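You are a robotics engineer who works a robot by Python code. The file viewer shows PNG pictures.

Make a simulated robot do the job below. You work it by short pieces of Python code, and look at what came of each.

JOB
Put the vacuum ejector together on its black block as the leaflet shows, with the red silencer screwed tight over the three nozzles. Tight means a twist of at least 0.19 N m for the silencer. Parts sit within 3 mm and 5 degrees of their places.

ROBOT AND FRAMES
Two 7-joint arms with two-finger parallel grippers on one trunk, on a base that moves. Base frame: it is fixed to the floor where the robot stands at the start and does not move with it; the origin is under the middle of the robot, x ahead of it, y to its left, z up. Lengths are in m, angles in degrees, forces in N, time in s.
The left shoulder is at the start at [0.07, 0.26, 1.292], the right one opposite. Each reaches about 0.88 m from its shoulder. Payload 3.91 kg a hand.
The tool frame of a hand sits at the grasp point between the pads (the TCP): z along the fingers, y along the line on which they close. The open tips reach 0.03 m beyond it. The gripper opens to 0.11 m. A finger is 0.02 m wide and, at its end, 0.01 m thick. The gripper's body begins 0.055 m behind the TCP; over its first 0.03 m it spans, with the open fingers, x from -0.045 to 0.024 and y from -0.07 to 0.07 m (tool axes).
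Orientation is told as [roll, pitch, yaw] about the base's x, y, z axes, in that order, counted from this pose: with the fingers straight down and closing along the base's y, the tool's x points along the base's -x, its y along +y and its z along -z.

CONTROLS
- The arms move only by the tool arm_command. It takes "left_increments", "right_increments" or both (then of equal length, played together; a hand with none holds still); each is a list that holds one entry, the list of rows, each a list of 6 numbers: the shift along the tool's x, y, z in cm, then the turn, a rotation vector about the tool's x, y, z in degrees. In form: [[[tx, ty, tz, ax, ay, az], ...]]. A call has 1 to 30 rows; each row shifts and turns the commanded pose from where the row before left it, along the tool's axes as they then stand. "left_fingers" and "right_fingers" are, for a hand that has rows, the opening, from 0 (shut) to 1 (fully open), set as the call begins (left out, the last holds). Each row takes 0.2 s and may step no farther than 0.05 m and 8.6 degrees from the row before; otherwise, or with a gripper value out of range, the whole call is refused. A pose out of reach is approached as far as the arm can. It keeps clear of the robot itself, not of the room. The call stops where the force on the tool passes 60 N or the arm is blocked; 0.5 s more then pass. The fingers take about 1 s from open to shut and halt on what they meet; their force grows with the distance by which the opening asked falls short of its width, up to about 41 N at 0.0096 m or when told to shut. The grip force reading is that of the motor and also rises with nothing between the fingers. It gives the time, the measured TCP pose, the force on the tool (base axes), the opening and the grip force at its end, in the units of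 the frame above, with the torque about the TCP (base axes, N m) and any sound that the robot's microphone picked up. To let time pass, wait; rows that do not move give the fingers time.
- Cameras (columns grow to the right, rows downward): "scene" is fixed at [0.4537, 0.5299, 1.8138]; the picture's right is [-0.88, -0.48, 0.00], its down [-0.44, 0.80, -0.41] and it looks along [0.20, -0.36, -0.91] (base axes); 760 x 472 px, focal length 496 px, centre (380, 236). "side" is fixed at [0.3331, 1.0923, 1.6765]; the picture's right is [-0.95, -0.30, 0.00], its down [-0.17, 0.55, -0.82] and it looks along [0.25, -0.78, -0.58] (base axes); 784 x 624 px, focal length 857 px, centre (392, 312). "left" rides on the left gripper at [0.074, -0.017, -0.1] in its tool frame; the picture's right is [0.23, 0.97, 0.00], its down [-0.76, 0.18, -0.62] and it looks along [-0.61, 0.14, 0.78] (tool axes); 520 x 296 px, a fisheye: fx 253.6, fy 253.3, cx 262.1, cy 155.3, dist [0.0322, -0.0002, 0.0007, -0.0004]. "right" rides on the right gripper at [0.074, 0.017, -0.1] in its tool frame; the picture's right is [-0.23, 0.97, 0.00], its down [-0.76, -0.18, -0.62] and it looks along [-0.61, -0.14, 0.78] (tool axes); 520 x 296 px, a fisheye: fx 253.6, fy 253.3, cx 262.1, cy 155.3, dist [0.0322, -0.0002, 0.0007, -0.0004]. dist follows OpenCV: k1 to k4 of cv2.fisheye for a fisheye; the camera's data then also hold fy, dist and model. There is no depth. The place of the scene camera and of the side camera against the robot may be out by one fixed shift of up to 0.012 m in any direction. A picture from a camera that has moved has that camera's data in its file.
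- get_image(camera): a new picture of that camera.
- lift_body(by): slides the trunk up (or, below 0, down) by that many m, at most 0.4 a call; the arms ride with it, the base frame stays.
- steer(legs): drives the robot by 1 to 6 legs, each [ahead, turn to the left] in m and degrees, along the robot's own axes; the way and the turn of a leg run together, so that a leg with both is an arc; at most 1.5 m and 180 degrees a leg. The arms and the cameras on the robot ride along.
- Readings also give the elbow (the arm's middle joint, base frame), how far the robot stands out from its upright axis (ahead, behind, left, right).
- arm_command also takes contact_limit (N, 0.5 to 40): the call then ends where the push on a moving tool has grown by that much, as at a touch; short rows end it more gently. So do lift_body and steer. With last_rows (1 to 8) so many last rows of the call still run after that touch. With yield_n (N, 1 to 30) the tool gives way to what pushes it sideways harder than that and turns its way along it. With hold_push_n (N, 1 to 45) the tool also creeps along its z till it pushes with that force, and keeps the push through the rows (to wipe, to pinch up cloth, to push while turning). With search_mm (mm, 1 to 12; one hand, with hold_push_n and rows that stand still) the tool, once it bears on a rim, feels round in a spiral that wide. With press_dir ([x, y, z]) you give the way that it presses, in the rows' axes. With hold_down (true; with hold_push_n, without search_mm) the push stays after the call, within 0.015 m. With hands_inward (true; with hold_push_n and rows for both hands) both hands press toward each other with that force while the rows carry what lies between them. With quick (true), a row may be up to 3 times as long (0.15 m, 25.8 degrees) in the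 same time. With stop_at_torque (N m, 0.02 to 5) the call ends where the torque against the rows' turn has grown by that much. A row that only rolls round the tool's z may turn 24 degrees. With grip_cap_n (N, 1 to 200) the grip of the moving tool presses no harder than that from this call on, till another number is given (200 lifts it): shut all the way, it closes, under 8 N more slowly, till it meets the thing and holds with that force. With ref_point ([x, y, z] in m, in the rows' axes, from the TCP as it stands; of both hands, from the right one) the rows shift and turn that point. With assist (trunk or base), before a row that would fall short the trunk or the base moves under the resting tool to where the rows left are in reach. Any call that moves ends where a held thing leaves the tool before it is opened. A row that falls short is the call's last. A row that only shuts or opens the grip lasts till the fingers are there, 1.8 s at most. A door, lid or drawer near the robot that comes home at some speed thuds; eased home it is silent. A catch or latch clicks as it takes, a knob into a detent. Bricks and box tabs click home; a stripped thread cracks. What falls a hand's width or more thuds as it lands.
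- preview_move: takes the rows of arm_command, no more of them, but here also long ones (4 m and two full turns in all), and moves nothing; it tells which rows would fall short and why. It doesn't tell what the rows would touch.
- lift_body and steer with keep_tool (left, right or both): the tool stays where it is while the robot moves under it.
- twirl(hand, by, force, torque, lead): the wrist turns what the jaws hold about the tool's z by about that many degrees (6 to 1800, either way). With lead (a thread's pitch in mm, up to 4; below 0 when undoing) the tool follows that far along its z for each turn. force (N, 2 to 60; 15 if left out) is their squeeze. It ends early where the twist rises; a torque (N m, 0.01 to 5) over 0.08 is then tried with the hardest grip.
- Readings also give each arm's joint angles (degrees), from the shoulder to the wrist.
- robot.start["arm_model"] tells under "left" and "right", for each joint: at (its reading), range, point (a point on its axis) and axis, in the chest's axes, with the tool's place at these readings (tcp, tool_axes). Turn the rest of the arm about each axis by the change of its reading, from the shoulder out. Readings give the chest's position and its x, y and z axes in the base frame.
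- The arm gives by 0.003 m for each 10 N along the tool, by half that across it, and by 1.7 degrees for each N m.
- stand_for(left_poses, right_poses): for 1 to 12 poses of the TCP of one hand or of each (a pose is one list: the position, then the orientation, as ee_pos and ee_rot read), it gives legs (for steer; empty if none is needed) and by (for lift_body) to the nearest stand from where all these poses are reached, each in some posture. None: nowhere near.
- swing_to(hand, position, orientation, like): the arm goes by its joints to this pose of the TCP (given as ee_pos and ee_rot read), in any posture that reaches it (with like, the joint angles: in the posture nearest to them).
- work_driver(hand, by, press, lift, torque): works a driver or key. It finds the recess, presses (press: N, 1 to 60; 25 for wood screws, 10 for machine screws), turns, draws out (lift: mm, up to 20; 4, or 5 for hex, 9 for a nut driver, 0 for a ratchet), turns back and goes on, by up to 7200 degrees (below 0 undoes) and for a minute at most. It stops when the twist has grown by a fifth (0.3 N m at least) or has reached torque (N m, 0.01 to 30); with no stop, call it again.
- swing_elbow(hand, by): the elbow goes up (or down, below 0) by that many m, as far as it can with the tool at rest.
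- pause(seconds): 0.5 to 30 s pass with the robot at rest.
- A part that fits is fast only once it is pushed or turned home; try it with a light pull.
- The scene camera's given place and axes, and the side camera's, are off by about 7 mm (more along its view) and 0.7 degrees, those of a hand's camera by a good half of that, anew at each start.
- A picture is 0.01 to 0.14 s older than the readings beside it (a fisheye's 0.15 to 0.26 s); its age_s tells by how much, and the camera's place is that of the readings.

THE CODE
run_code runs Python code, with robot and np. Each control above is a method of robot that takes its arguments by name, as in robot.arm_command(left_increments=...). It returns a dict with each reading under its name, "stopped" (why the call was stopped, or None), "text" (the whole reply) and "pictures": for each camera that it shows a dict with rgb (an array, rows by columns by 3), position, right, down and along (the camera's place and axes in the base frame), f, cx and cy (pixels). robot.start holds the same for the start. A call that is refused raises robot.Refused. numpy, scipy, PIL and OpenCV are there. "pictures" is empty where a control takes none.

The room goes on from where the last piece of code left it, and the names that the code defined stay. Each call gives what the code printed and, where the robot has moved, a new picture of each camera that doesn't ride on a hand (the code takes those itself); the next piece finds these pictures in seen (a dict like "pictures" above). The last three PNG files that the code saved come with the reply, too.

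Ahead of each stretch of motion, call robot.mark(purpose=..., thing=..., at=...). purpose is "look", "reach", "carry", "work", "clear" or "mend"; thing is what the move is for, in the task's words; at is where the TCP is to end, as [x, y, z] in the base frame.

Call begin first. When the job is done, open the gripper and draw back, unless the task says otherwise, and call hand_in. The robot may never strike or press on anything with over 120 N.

Request:
begin()

```text
The code runs in /workdir/runs/start0.
t: 0.0
left_ee_pos: [0.4738, 0.3824, 1.1839]
left_ee_rot: [0.1, 0.0, 0.1]
left_ft_force: [-0.1, -0.1, 0.8]
left_moment: [0.0, -0.03, -0.02]
left_finger_gap: 0.1098
left_grasp_force: 0.0
left_joint angles: [-34.5, 140.3, 31.4, 112.0, -59.9, 30.6, 149.1]
left_elbow: [0.2646, 0.4892, 1.5252]
right_ee_pos: [0.4093, -0.4639, 1.2063]
right_ee_rot: [0.0, 0.0, 0.0]
right_ft_force: [0.2, -0.6, 0.3]
right_moment: [0.01, 0.01, 0.01]
right_finger_gap: 0.11
right_grasp_force: 0.0
right_joint angles: [-17.1, 134.4, 13.3, 116.8, -60.3, 32.6, 137.9]
right_elbow: [0.1755, -0.5255, 1.5414]
trunk travel left (down, up): [-0.802, 0.138]
robot x, y, heading: [-0.0034, -0.0036, -0.1]
stands out: [0.526, 0.284, 0.572, 0.608]
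chest position: [0.0009, 0.0003, 1.2918]
chest axes: [[1.0, 0.0, -0.0001], [0.0, 1.0, 0.0], [0.0001, 0.0, 1.0]]
at 0 s; pictures: scene, side
```

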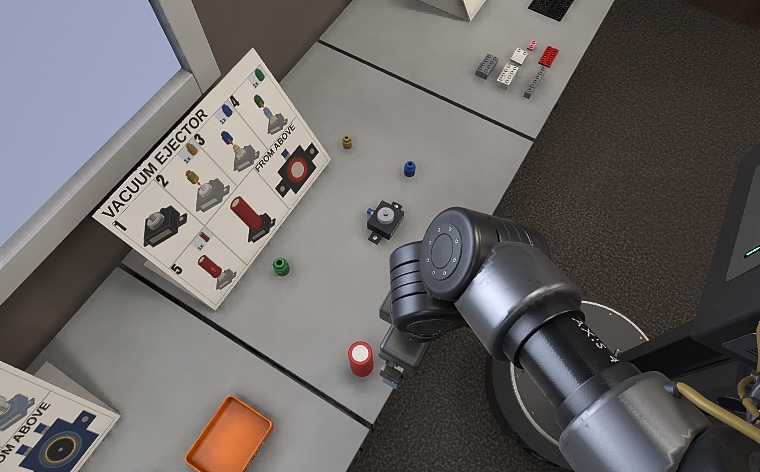

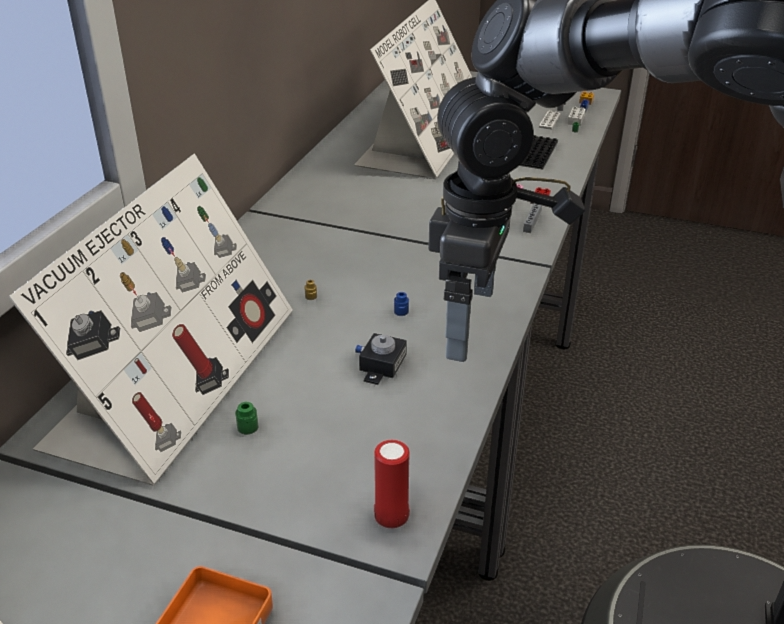

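```python
from PIL import Image
import cv2, os
print(robot.start.keys())
for k,v in robot.start['pictures'].items():
    print(k,{a:(b if a!='rgb' else b.shape) for a,b in v.items()})
print(robot.start['arm_model'])
P=robot.start['pictures']
def crop(img,box,s,name):
    im=Image.fromarray(img).crop(box); im=im.resize((int(im.width*s),int(im.height*s)),Image.LANCZOS); im.save(name)
crop(P['side']['rgb'],(0,140,310,500),4,'a.png')
crop(P['scene']['rgb'],(80,40,340,320),4.5,'b.png')
L=robot.get_image(camera='left'); print(L.keys()); print(L['text'])
```

```text
dict_keys(['stopped', 'text', 't', 'left_ee_pos', 'left_ee_rot', 'left_ft_force', 'left_moment', 'left_finger_gap', 'left_grasp_force', 'left_joint angles', 'left_elbow', 'right_ee_pos', 'right_ee_rot', 'right_ft_force', 'right_moment', 'right_finger_gap', 'right_grasp_force', 'right_joint angles', 'right_elbow', 'trunk travel left (down, up)', 'robot x, y, heading', 'stands out', 'chest position', 'chest axes', 'pictures', 'arm_model'])
scene {'position': array([0.4537, 0.5299, 1.8138]), 'right': array([-0.8754, -0.4834,  0.    ]), 'down': array([-0.4415,  0.7995, -0.4073]), 'along': array([ 0.1969, -0.3565, -0.9133]), 'f': 496.2, 'cx': 380.0, 'cy': 236.0, 'age_s': 0.083, 'rgb': (472, 760, 3)}
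right {'position': array([ 0.3364, -0.4486,  1.3034]), 'right': array([ 2.275e-01,  9.738e-01, -5.000e-04]), 'down': array([ 0.7629, -0.178 ,  0.6215]), 'along': array([ 0.6052, -0.1417, -0.7834]), 'f': 253.6, 'cx': 262.1, 'cy': 155.3, 'fy': 253.3, 'dist': array([ 0.0322, -0.0002,  0.0007, -0.0004]), 'model': 'fisheye', 'age_s': 0.225, 'rgb': (296, 520, 3)}
left {'position': array([0.399 , 0.3635, 1.2831]), 'right': array([-2.275e-01,  9.737e-01,  1.000e-04]), 'down': array([0.7622, 0.1781, 0.6223]), 'along': array([ 0.606 ,  0.1416, -0.7828]), 'f': 253.6, 'cx': 262.1, 'cy': 155.3, 'fy': 253.3, 'dist': array([ 0.0322, -0.0002,  0.0007, -0.0004]), 'model': 'fisheye', 'age_s': 0.167, 'rgb': (296, 520, 3)}
side {'position': array([0.3331, 1.0923, 1.6765]), 'right': array([-0.9535, -0.3014,  0.    ]), 'down': array([-0.1737,  0.5494, -0.8173]), 'along': array([ 0.2463, -0.7793, -0.5762]), 'f': 857.2, 'cx': 392.0, 'cy': 312.0, 'age_s': 0.114, 'rgb': (624, 784, 3)}
{'left': {'at': [-34.48, 140.33, 31.35, 111.98, -59.86, 30.65, 149.07], 'range': [[-66.0, 170.0], [-23.0, 147.0], [-147.0, 147.0], [2.0, 144.0], [-84.0, 84.0], [-115.0, 115.0], [-172.0, 172.0]], 'point': [[0.0698, 0.1878, 0.0001], [0.0698, 0.2602, 0.0001], [0.1193, 0.3327, 0.0721], [0.2623, 0.4894, 0.2337], [0.4393, 0.3614, 0.1493], [0.4733, 0.3817, 0.0826], [0.4733, 0.3817, 0.0276]], 'axis': [[0.0, -1.0, 0.0], [0.8244, 0.0, -0.566], [-0.4357, -0.6384, -0.6345], [0.1203, 0.6573, -0.744], [-0.7379, -0.4421, -0.5099], [-0.5139, 0.8578, -0.0001], [-0.0002, 0.0, 1.0]], 'slides': [False, False, False, False, False, False, False], 'tcp': [0.4733, 0.3817, -0.1074], 'tool_axes': [[-1.0, 0.0, -0.0002], [0.0, 1.0, 0.0], [0.0002, 0.0, -1.0]]}, 'right': {'at': [-17.08, 134.42, 13.26, 116.83, -60.3, 32.62, 137.91], 'range': [[-66.0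, 170.0], [-23.0, 147.0], [-147.0, 147.0], [2.0, 144.0], [-84.0, 84.0], [-115.0, 115.0], [-172.0, 172.0]], 'point': [[0.0698, -0.1878, 0.0001], [0.0698, -0.2601, 0.0001], [0.0931, -0.3412, 0.076], [0.1779, -0.5254, 0.2493], [0.3784, -0.4348, 0.1692], [0.4094, -0.4628, 0.1039], [0.4094, -0.4628, 0.0489]], 'axis': [[0.0, -1.0, 0.0], [-0.956, 0.0, 0.2935], [0.2054, -0.7142, 0.6691], [-0.0153, 0.6813, 0.7319], [0.6251, -0.5648, 0.5388], [0.6703, 0.742, 0.0002], [-0.0001, 0.0004, -1.0]], 'slides': [False, False, False, False, False, False, False], 'tcp': [0.4094, -0.4628, -0.0861], 'tool_axes': [[-1.0, 0.0001, 0.0001], [0.0001, 1.0, 0.0004], [-0.0001, 0.0004, -1.0]]}}
dict_keys(['stopped', 'text', 'taken', 'pictures'])
taken
at 0 s; pictures: a.png, b.png
```

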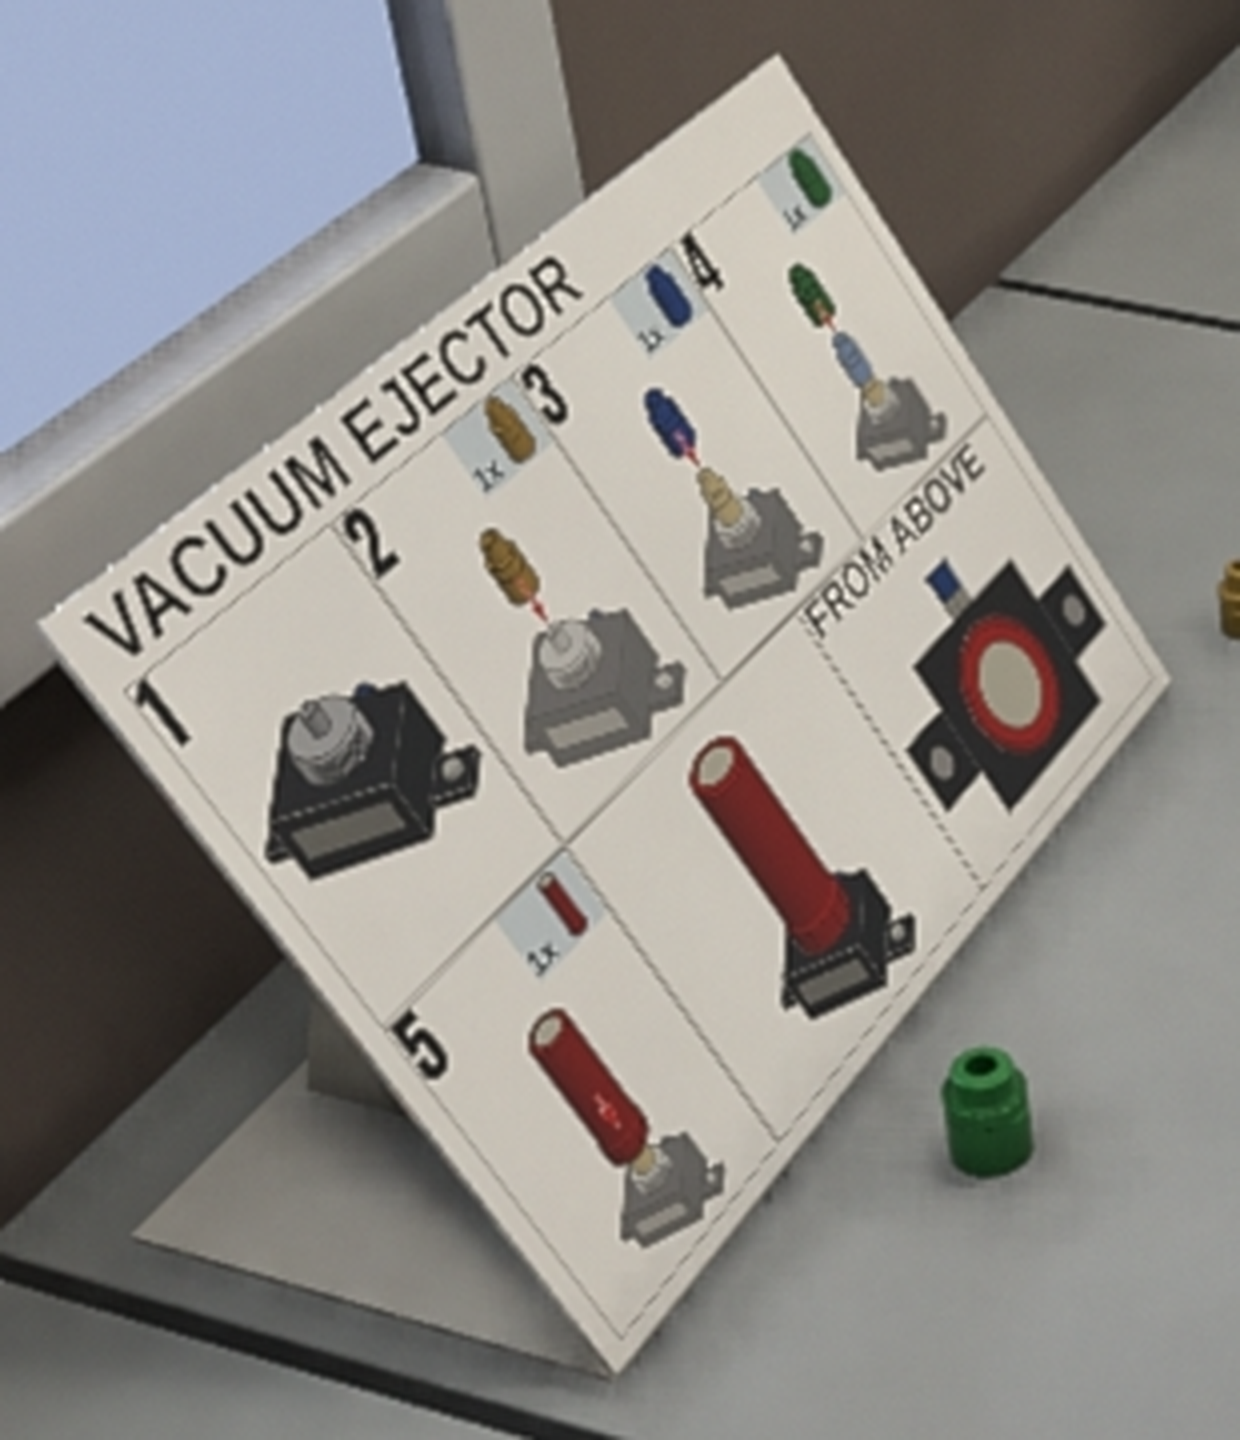

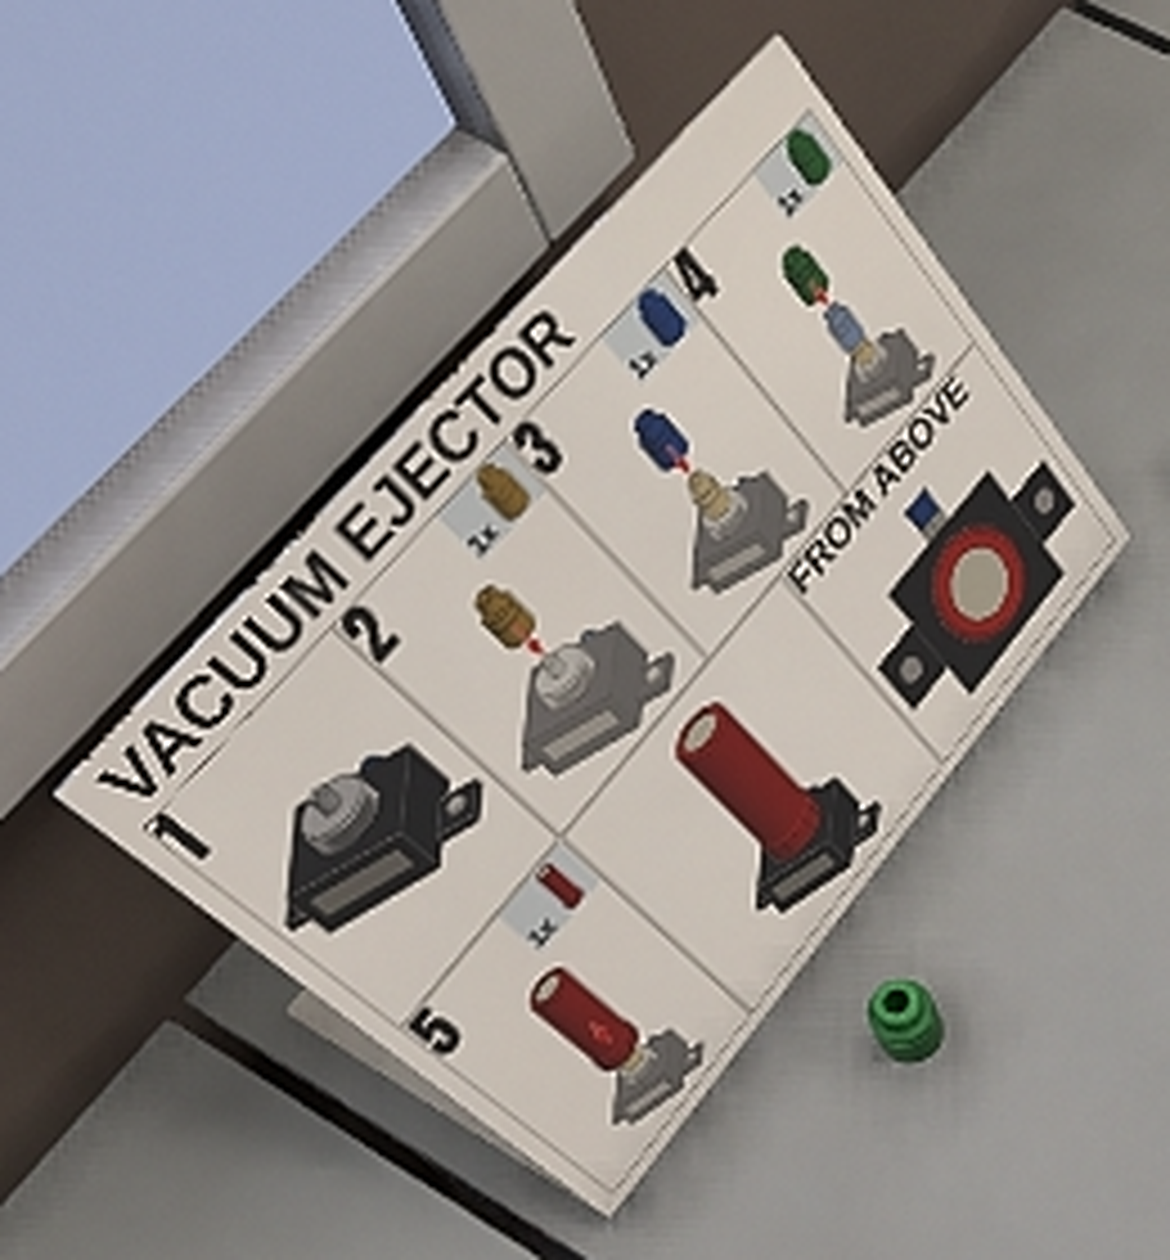

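```python
crop(P['side']['rgb'],(290,260,430,400),8,'a.png')
crop(P['scene']['rgb'],(330,120,440,250),9,'b.png')
im=np.vstack([P['left']['rgb'],P['right']['rgb']])
crop(im,(0,0,520,592),2,'c.png')
```

```text
at 0 s; pictures: a.png, b.png, c.png
```

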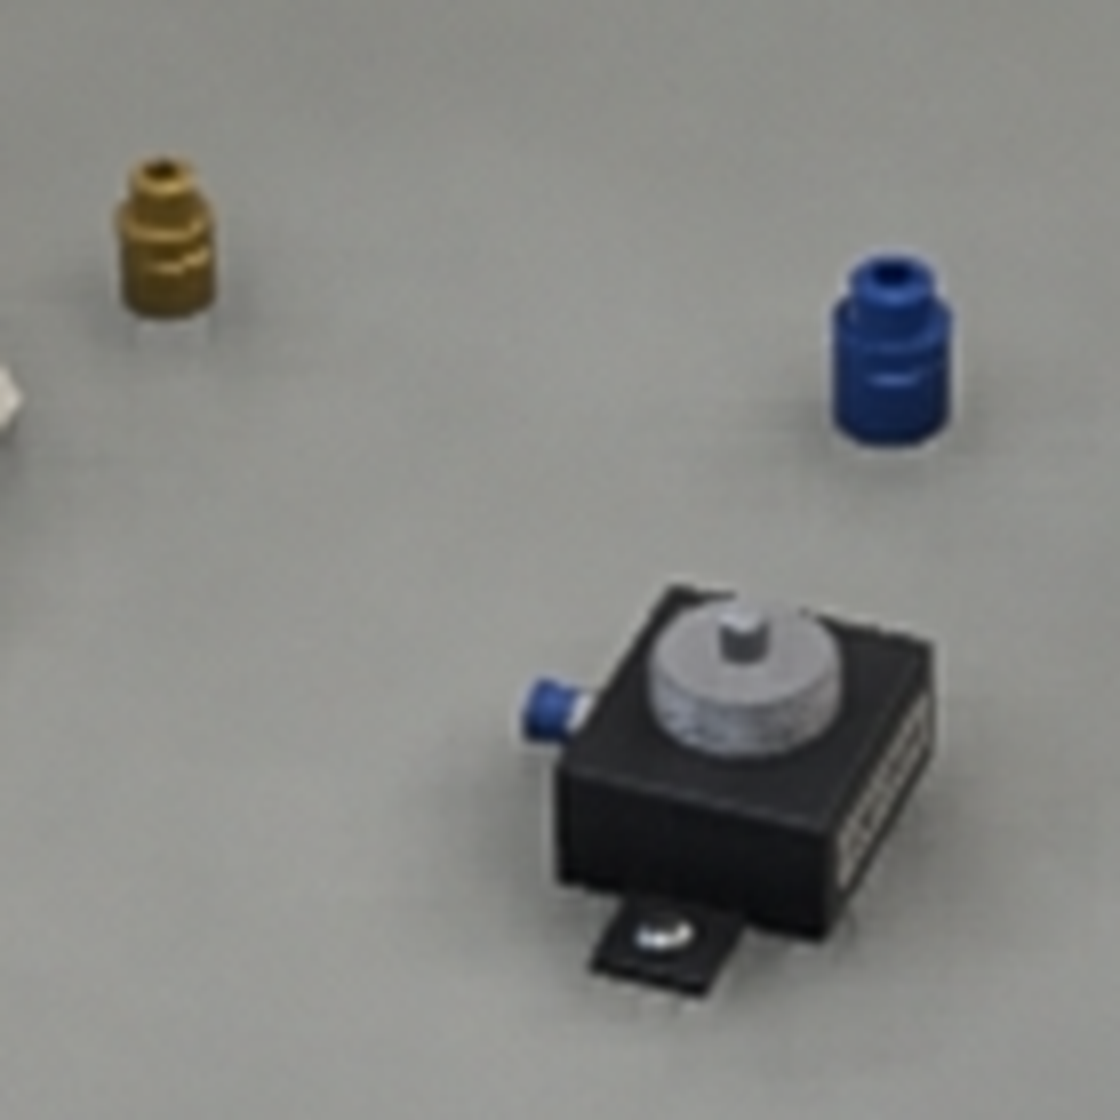

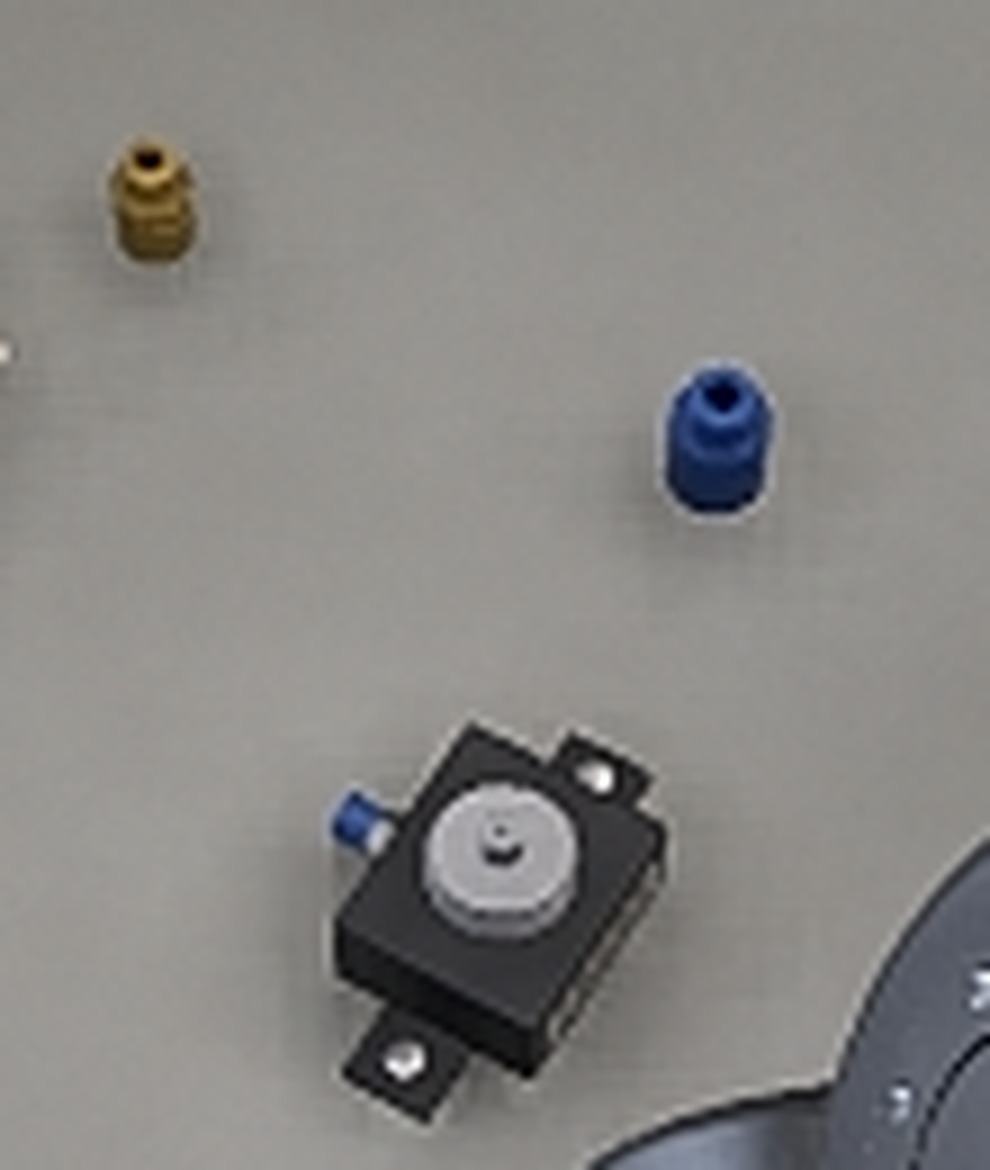

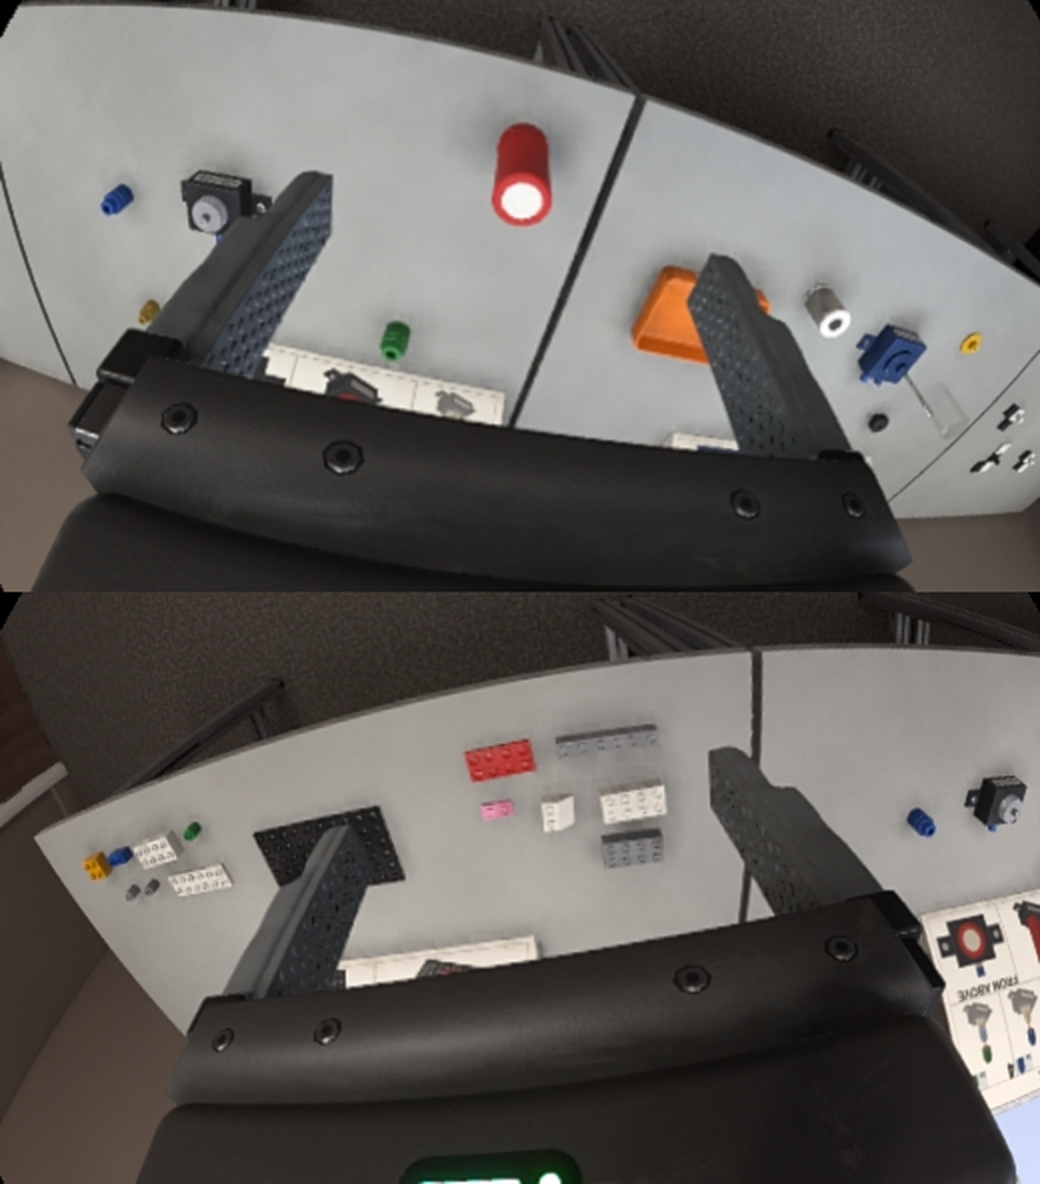

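```python
from scipy.spatial.transform import Rotation as Rot
from scipy.optimize import least_squares
def ray(c,u,v):
    x=(u-c['cx'])/c['f']; y=(v-c['cy'])/c.get('fy',c['f'])
    if c.get('model')=='fisheye':
        td=np.hypot(x,y); th=td; k=c['dist']
        for i in range(20):
            th=td/(1+k[0]*th**2+k[1]*th**4+k[2]*th**6+k[3]*th**8)
        s=np.sin(th)/max(td,1e-12)
        d=np.array([x*s,y*s,np.cos(th)])
    else:
        d=np.array([x,y,1.]); d/=np.linalg.norm(d)
    return np.array(c['position']), d[0]*np.array(c['right'])+d[1]*np.array(c['down'])+d[2]*np.array(c['along'])
def proj(c,p):
    q=np.atleast_2d(p)-c['position']
    x=q@c['right']; y=q@c['down']; z=q@c['along']
    if c.get('model')=='fisheye':
        r=np.hypot(x,y); th=np.arctan2(r,z); k=c['dist']
        td=th*(1+k[0]*th**2+k[1]*th**4+k[2]*th**6+k[3]*th**8)
        o=np.stack([c['cx']+c['f']*td*x/np.maximum(r,1e-12), c['cy']+c['fy']*td*y/np.maximum(r,1e-12)],1)
    else:
        o=np.stack([c['cx']+c['f']*x/z,c['cy']+c['f']*y/z],1)
    return o[0] if np.ndim(p)==1 else o
def tri(obs):
    A=np.zeros((3,3)); b=np.zeros(3); R=[]
    for c,u,v in obs:
        o,d=ray(c,u,v); M=np.eye(3)-np.outer(d,d); A+=M; b+=M@o; R.append((o,M))
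    p=np.linalg.solve(A,b)
    return p,[round(1000*np.linalg.norm(M@(p-o)),1) for o,M in R]
def onz(c,u,v,z):
    o,d=ray(c,u,v); return o+d*(z-o[2])/d[2]
O={'yellow':{'side':(310.0,281.25),'scene':(346.55,137.55)},
'blue':{'side':(401.5,293.9),'scene':(410.1,163.8),'left':(53.5,103.5),'right':(464.3,118.5)},
'pin':{'side':(383.1,337.75),'scene':(385.7,212.4),'left':(102.7,108),'right':(507,108.8)},
'green':{'side':(245.75,406.25),'scene':(279.3,262.2),'left':(195.7,176.3)},
'red':{'side':(392,450),'scene':(360.3,353),'left':(260.5,99.5)}}
np.set_printoptions(precision=4,suppress=True,linewidth=150)
for k,o in O.items():
    print(k,tri([(P[c],*uv) for c,uv in o.items()]), tri([(P[c],*o[c]) for c in ('side','scene')]))
crop(P['side']['rgb'],(220,390,430,540),6,'a.png')
crop(P['left']['rgb'],(30,50,300,200),5,'b.png')
```

```text
yellow (array([0.8249, 0.0013, 0.9024]), [np.float64(4.7), np.float64(4.7)]) (array([0.8249, 0.0013, 0.9024]), [np.float64(4.7), np.float64(4.7)])
blue (array([ 0.6749, -0.0315,  0.8773]), [np.float64(7.1), np.float64(12.2), np.float64(4.8), np.float64(7.2)]) (array([ 0.6699, -0.006 ,  0.9036]), [np.float64(5.5), np.float64(5.5)])
pin (array([0.6608, 0.1078, 0.8888]), [np.float64(7.3), np.float64(11.2), np.float64(3.1), np.float64(7.7)]) (array([0.6581, 0.1255, 0.9118]), [np.float64(5.3), np.float64(5.3)])
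green (array([0.7944, 0.3107, 0.8924]), [np.float64(4.4), np.float64(8.1), np.float64(4.3)]) (array([0.7901, 0.3189, 0.905 ]), [np.float64(4.9), np.float64(4.9)])
red (array([0.5555, 0.3993, 0.962 ]), [np.float64(4.1), np.float64(7.7), np.float64(4.5)]) (array([0.5554, 0.4048, 0.9716]), [np.float64(4.8), np.float64(4.8)])
at 0 s; pictures: a.png, b.png
```

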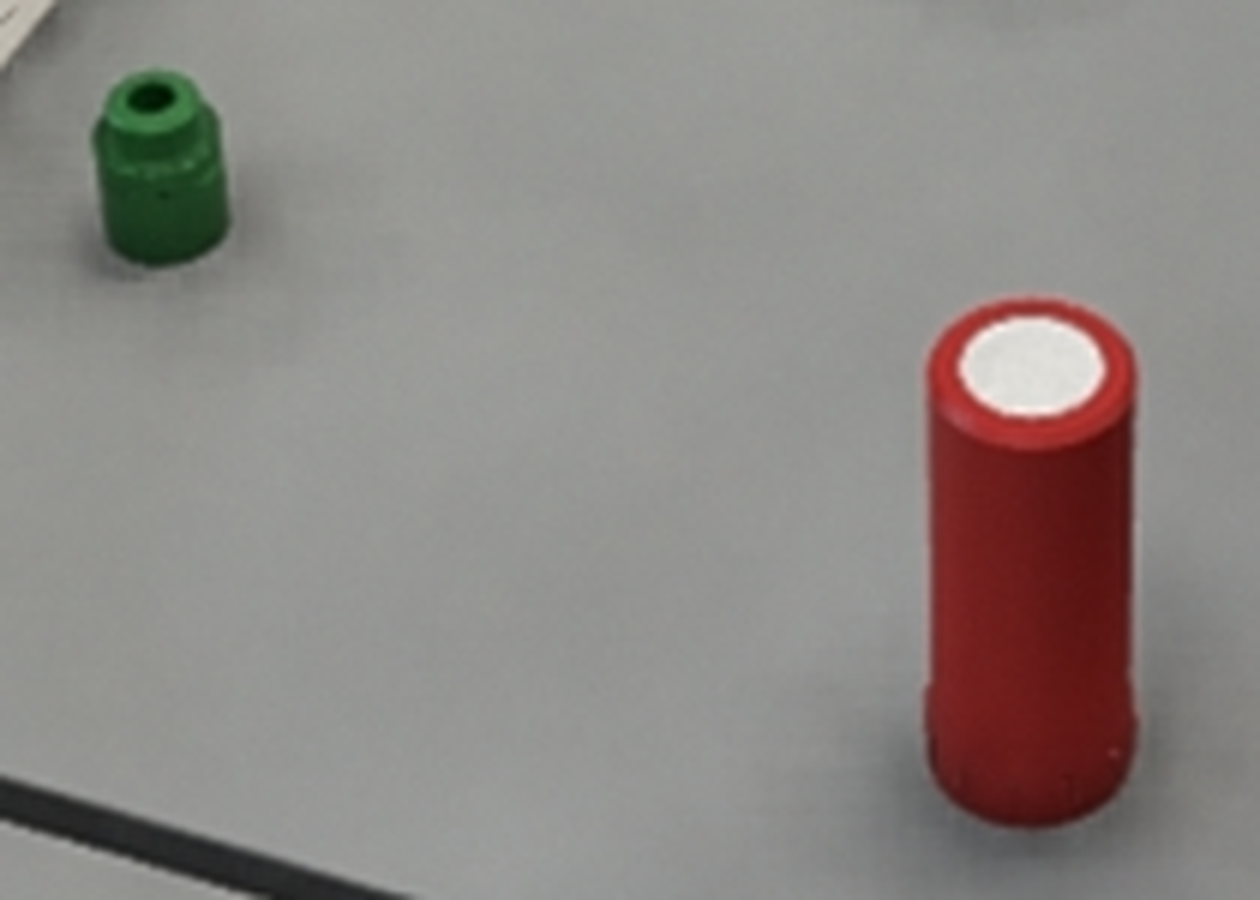

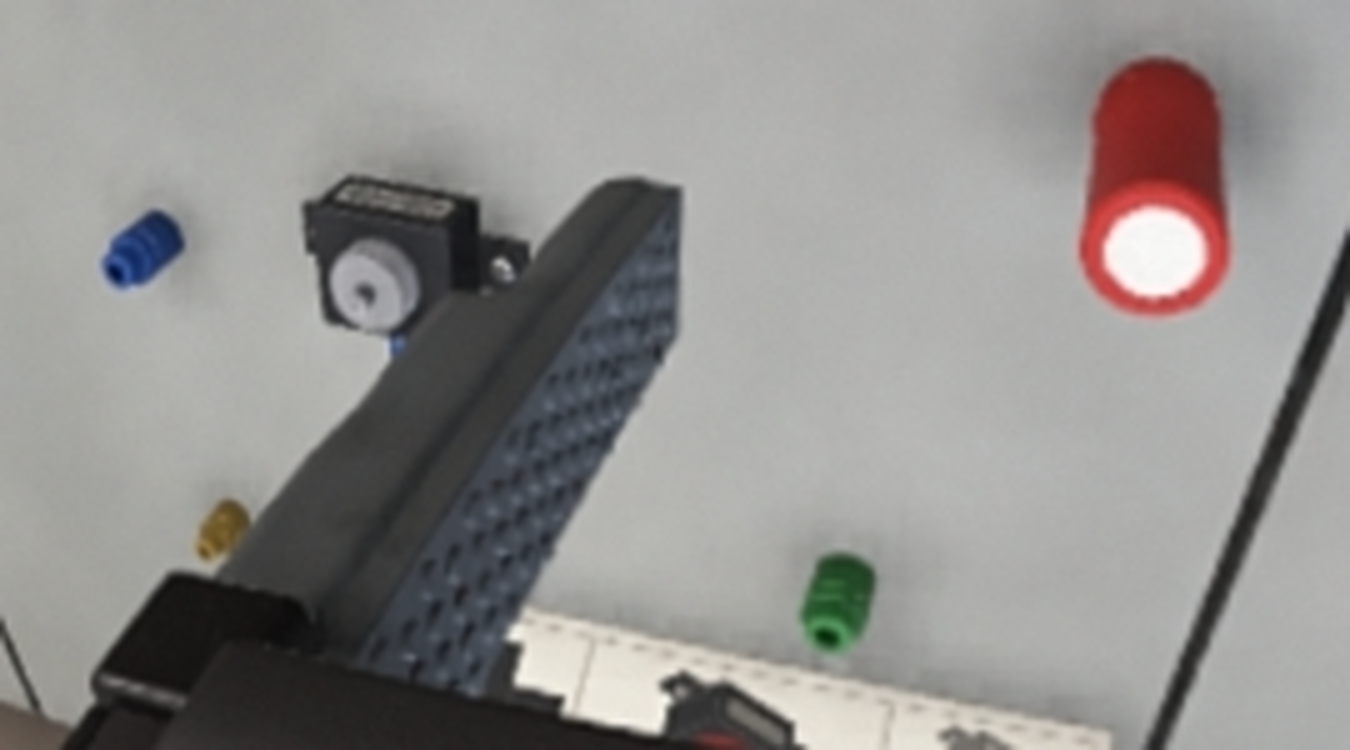

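```python
O['yellow']['left']=(30+205/5,50+551/5)
O['blue']['left']=(30+118/5,50+273/5)
O['pin']['left']=(30+360/5,50+303/5)
O['green']['left']=(30+828/5,50+635/5)
O['red']['left']=(30+1155/5,50+251/5)
O['red']['side']=(220+1032/6,390+367/6)
O['green']['side']=(220+151/6,390+97/6)
O['screwL']={'side':(290+664/8,260+930/8),'scene':(330+404/9,120+1058/9),'left':(30+503/5,50+268/5)}
crop(P['right']['rgb'],(440,70,520,140),12,'a.png')
crop(P['scene']['rgb'],(260,245,420,440),6,'b.png')
crop(P['side']['rgb'],(400,170,600,380),5,'c.png')
```

```text
at 0 s; pictures: a.png, b.png, c.png
```

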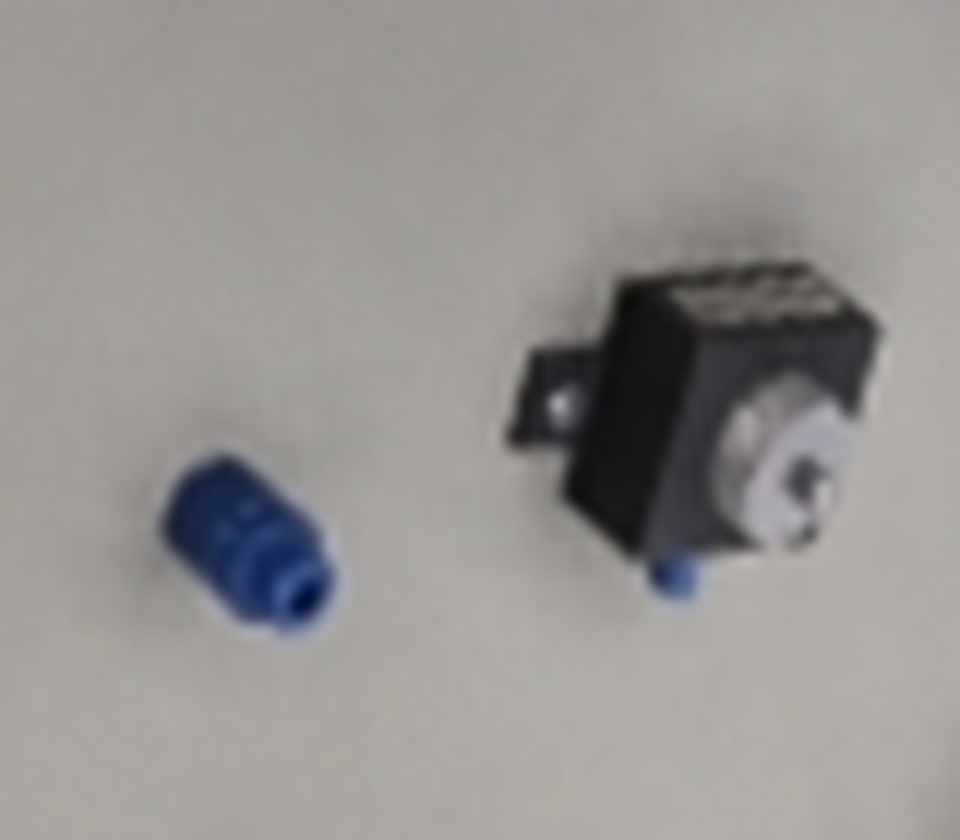

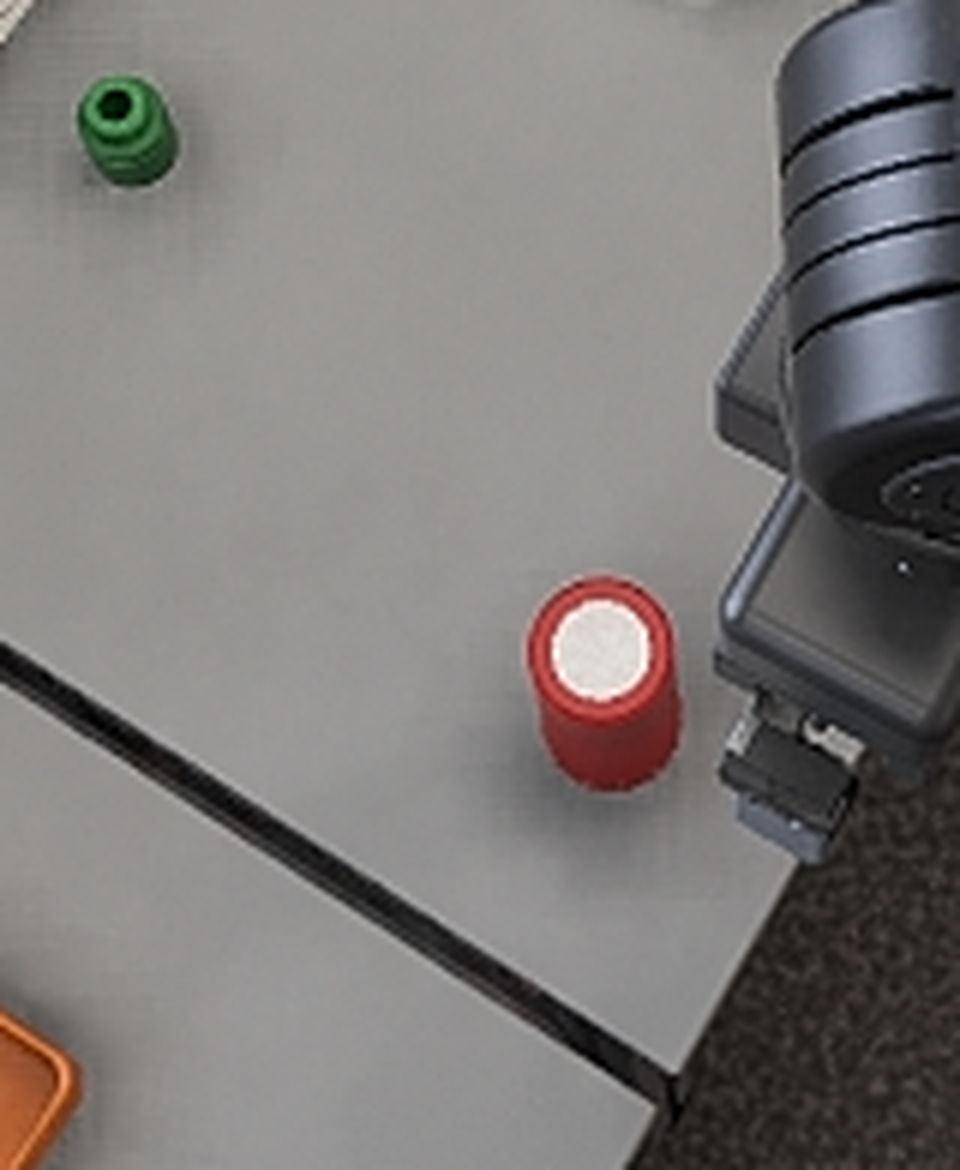

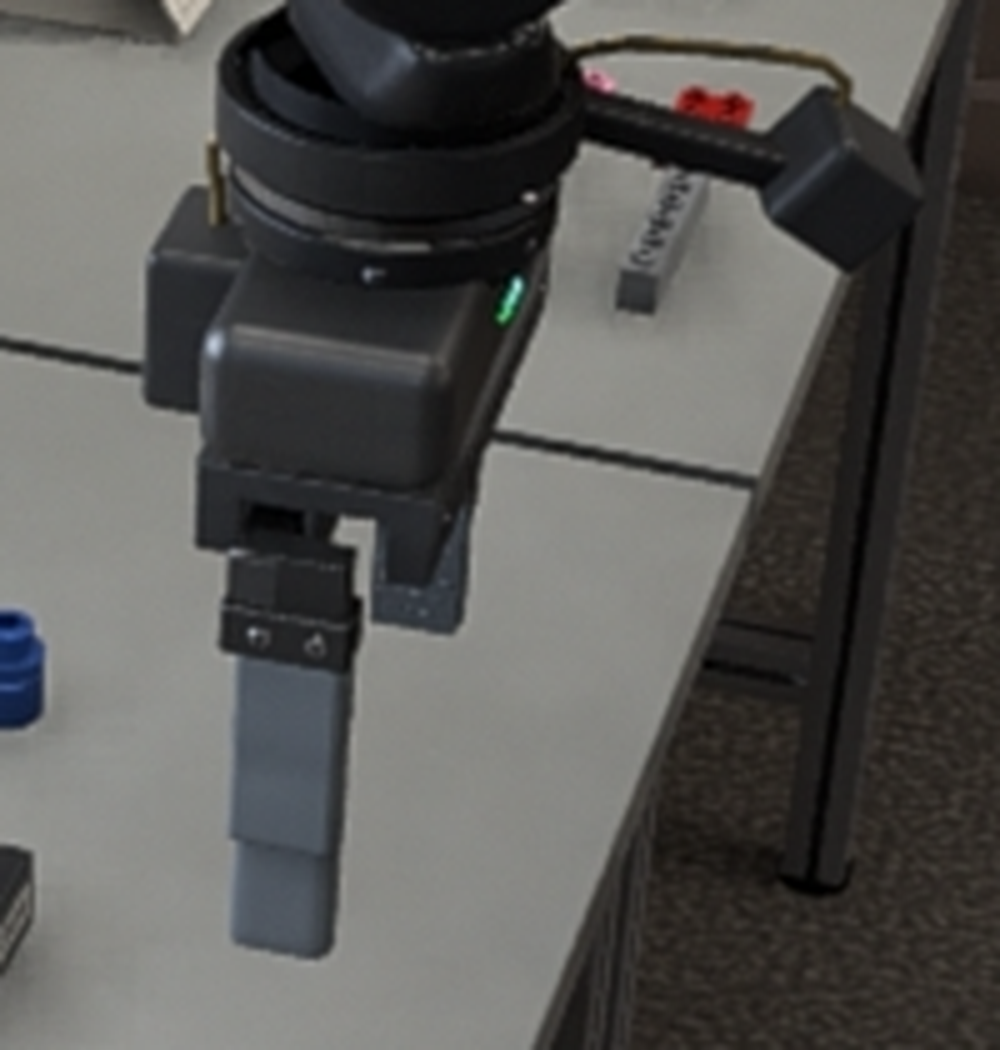

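```python
O['blue']['right']=(440+305/12,70+597/12)
O['pin']['right']=(440+824/12,70+497/12)
O['screwR']={'right':(440+565/12,70+405/12),'scene':(330+595/9,120+776/9)}
O['green']['scene']=(260+114/6,245+104/6)
O['red']['scene']=(260+600/6,245+650/6)
O['cornerL']={'scene':(260+676/6,245+1075/6),'side':(426.5,581.5),'left':(637/2,96/2)}
O['cornerR']={'scene':(533,140.5),'side':(400+755/5,170+490/5),'right':(762/2,(651-592)/2)}
O['leafTL']={'side':(39/4,140+623/4),'scene':(80+53/4.5,40+794/4.5)}
O['leafTR']={'side':(779/4,140+54/4),'scene':(80+779/4.5,40+35/4.5)}
O['leafBR']={'side':(1170/4,140+681/4),'scene':(80+1131/4.5,40+536/4.5)}
O['leafBL']={'side':(615/4,140+1375/4),'scene':(80+609/4.5,40+1217/4.5),'left':(504/2,392/2)}
def adj(c,x):
    # x: shift (camera axes), rotvec (camera axes)
    A=np.stack([c['right'],c['down'],c['along']],1)
    B=A@Rot.from_rotvec(x[3:6]).as_matrix()
    d=dict(c); d['position']=c['position']+A@x[:3]; d['right'],d['down'],d['along']=B.T
    return d
cams=['scene','side','left','right']
names=list(O)
tip=np.array(robot.start['left_ee_pos'])+[0,0.055+0.008,-0.03]
def res(x):
    C={k:adj(P[k],x[6*i:6*i+6]) for i,k in enumerate(cams)}
    r=[]
    for i,k in enumerate(cams):
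        s=[.006,.006,.008,.007,.007,.007] if i<2 else [.002,.002,.003,.004,.004,.004]
        r+=list(x[6*i:6*i+6]/s)
    for j,n in enumerate(names):
        p=x[24+3*j:27+3*j]
        for k,uv in O[n].items():
            r+=list((proj(C[k],p)-uv)/(0.8 if 'corner' in n or 'leaf' in n else 0.35))
    r+=list((proj(C['side'],tip)-(400+280/5,170+953/5))/2)
    return np.array(r)
x0=np.concatenate([np.zeros(24)]+[tri([(P[c],*uv) for c,uv in O[n].items()])[0] for n in names])
s=least_squares(res,x0); cov=np.linalg.inv(s.jac.T@s.jac); sd=np.sqrt(np.diag(cov))
print(s.cost); print(s.x[:24].reshape(4,6))
PT={n:s.x[24+3*j:27+3*j] for j,n in enumerate(names)}
for j,n in enumerate(names): print(n,PT[n],sd[24+3*j:27+3*j])
CX={k:s.x[6*i:6*i+6] for i,k in enumerate(cams)}
```

```text
10.173400212425658
[[ 0.007   0.0024 -0.005   0.0066  0.0051  0.002 ]
 [-0.0032 -0.0041 -0.0053 -0.0052  0.0019 -0.0041]
 [-0.0007 -0.0005  0.0032  0.0013 -0.0002  0.004 ]
 [ 0.0006  0.0015 -0.0009 -0.0032  0.0026  0.0007]]
yellow [ 0.8333 -0.0259  0.8775] [0.0029 0.0033 0.0035]
blue [ 0.6723 -0.031   0.8816] [0.0022 0.0026 0.0027]
pin [0.6589 0.1087 0.8954] [0.0021 0.0024 0.0027]
green [0.7949 0.3067 0.8873] [0.0025 0.0023 0.0028]
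red [0.5533 0.3974 0.9594] [0.0017 0.0019 0.0022]
screwL [0.6603 0.1526 0.8532] [0.0021 0.0025 0.0029]
screwR [0.6561 0.0641 0.8524] [0.0022 0.0025 0.003 ]
cornerL [0.4837 0.4816 0.8497] [0.0019 0.0023 0.0031]
cornerR [ 0.4547 -0.2485  0.8448] [0.0023 0.0027 0.0034]
leafTL [1.0124 0.4382 1.1124] [0.0041 0.0029 0.0034]
leafTR [0.9937 0.021  1.1112] [0.0045 0.0048 0.0042]
leafBR [0.8451 0.0267 0.8499] [0.0036 0.0048 0.0052]
leafBL [0.8629 0.4454 0.852 ] [0.0031 0.0027 0.0036]
at 0 s; pictures: none, as the robot has not moved
```

```python
def pose(n,z,yaw=0): return [float(PT[n][0]),float(PT[n][1]),z,0,0,yaw]
for nm,kw in [('left all',dict(left_poses=[pose('yellow',.88),pose('yellow',.98),pose('blue',.88),pose('green',.88),pose('green',1.0),pose('red',.94),pose('pin',.92),pose('pin',1.1)])),
  ('both',dict(right_poses=[pose('yellow',.88),pose('yellow',.98),pose('blue',.88),pose('pin',.92),pose('pin',1.0)],left_poses=[pose('green',.88),pose('green',1.0),pose('red',.94),pose('pin',.92),pose('pin',1.1)])),
  ('right all',dict(right_poses=[pose('yellow',.88),pose('yellow',.98),pose('blue',.88),pose('green',.88),pose('green',1.0),pose('red',.94),pose('pin',.92),pose('pin',1.1)]))]:
    r=robot.stand_for(**kw); print(nm,r['text'])
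```

```text
left all legs: [[0.0, -45.0], [0.2121, 0.0], [0.0, 15.0]]
by: -0.1
both legs: [[0.0, 33.7], [0.2704, 0.0], [0.0, -33.7]]
by: -0.3
right all legs: [[0.0, 45.0], [0.3182, 0.0], [0.0, -30.0]]
by: -0.2
at 0 s; pictures: scene, side
```

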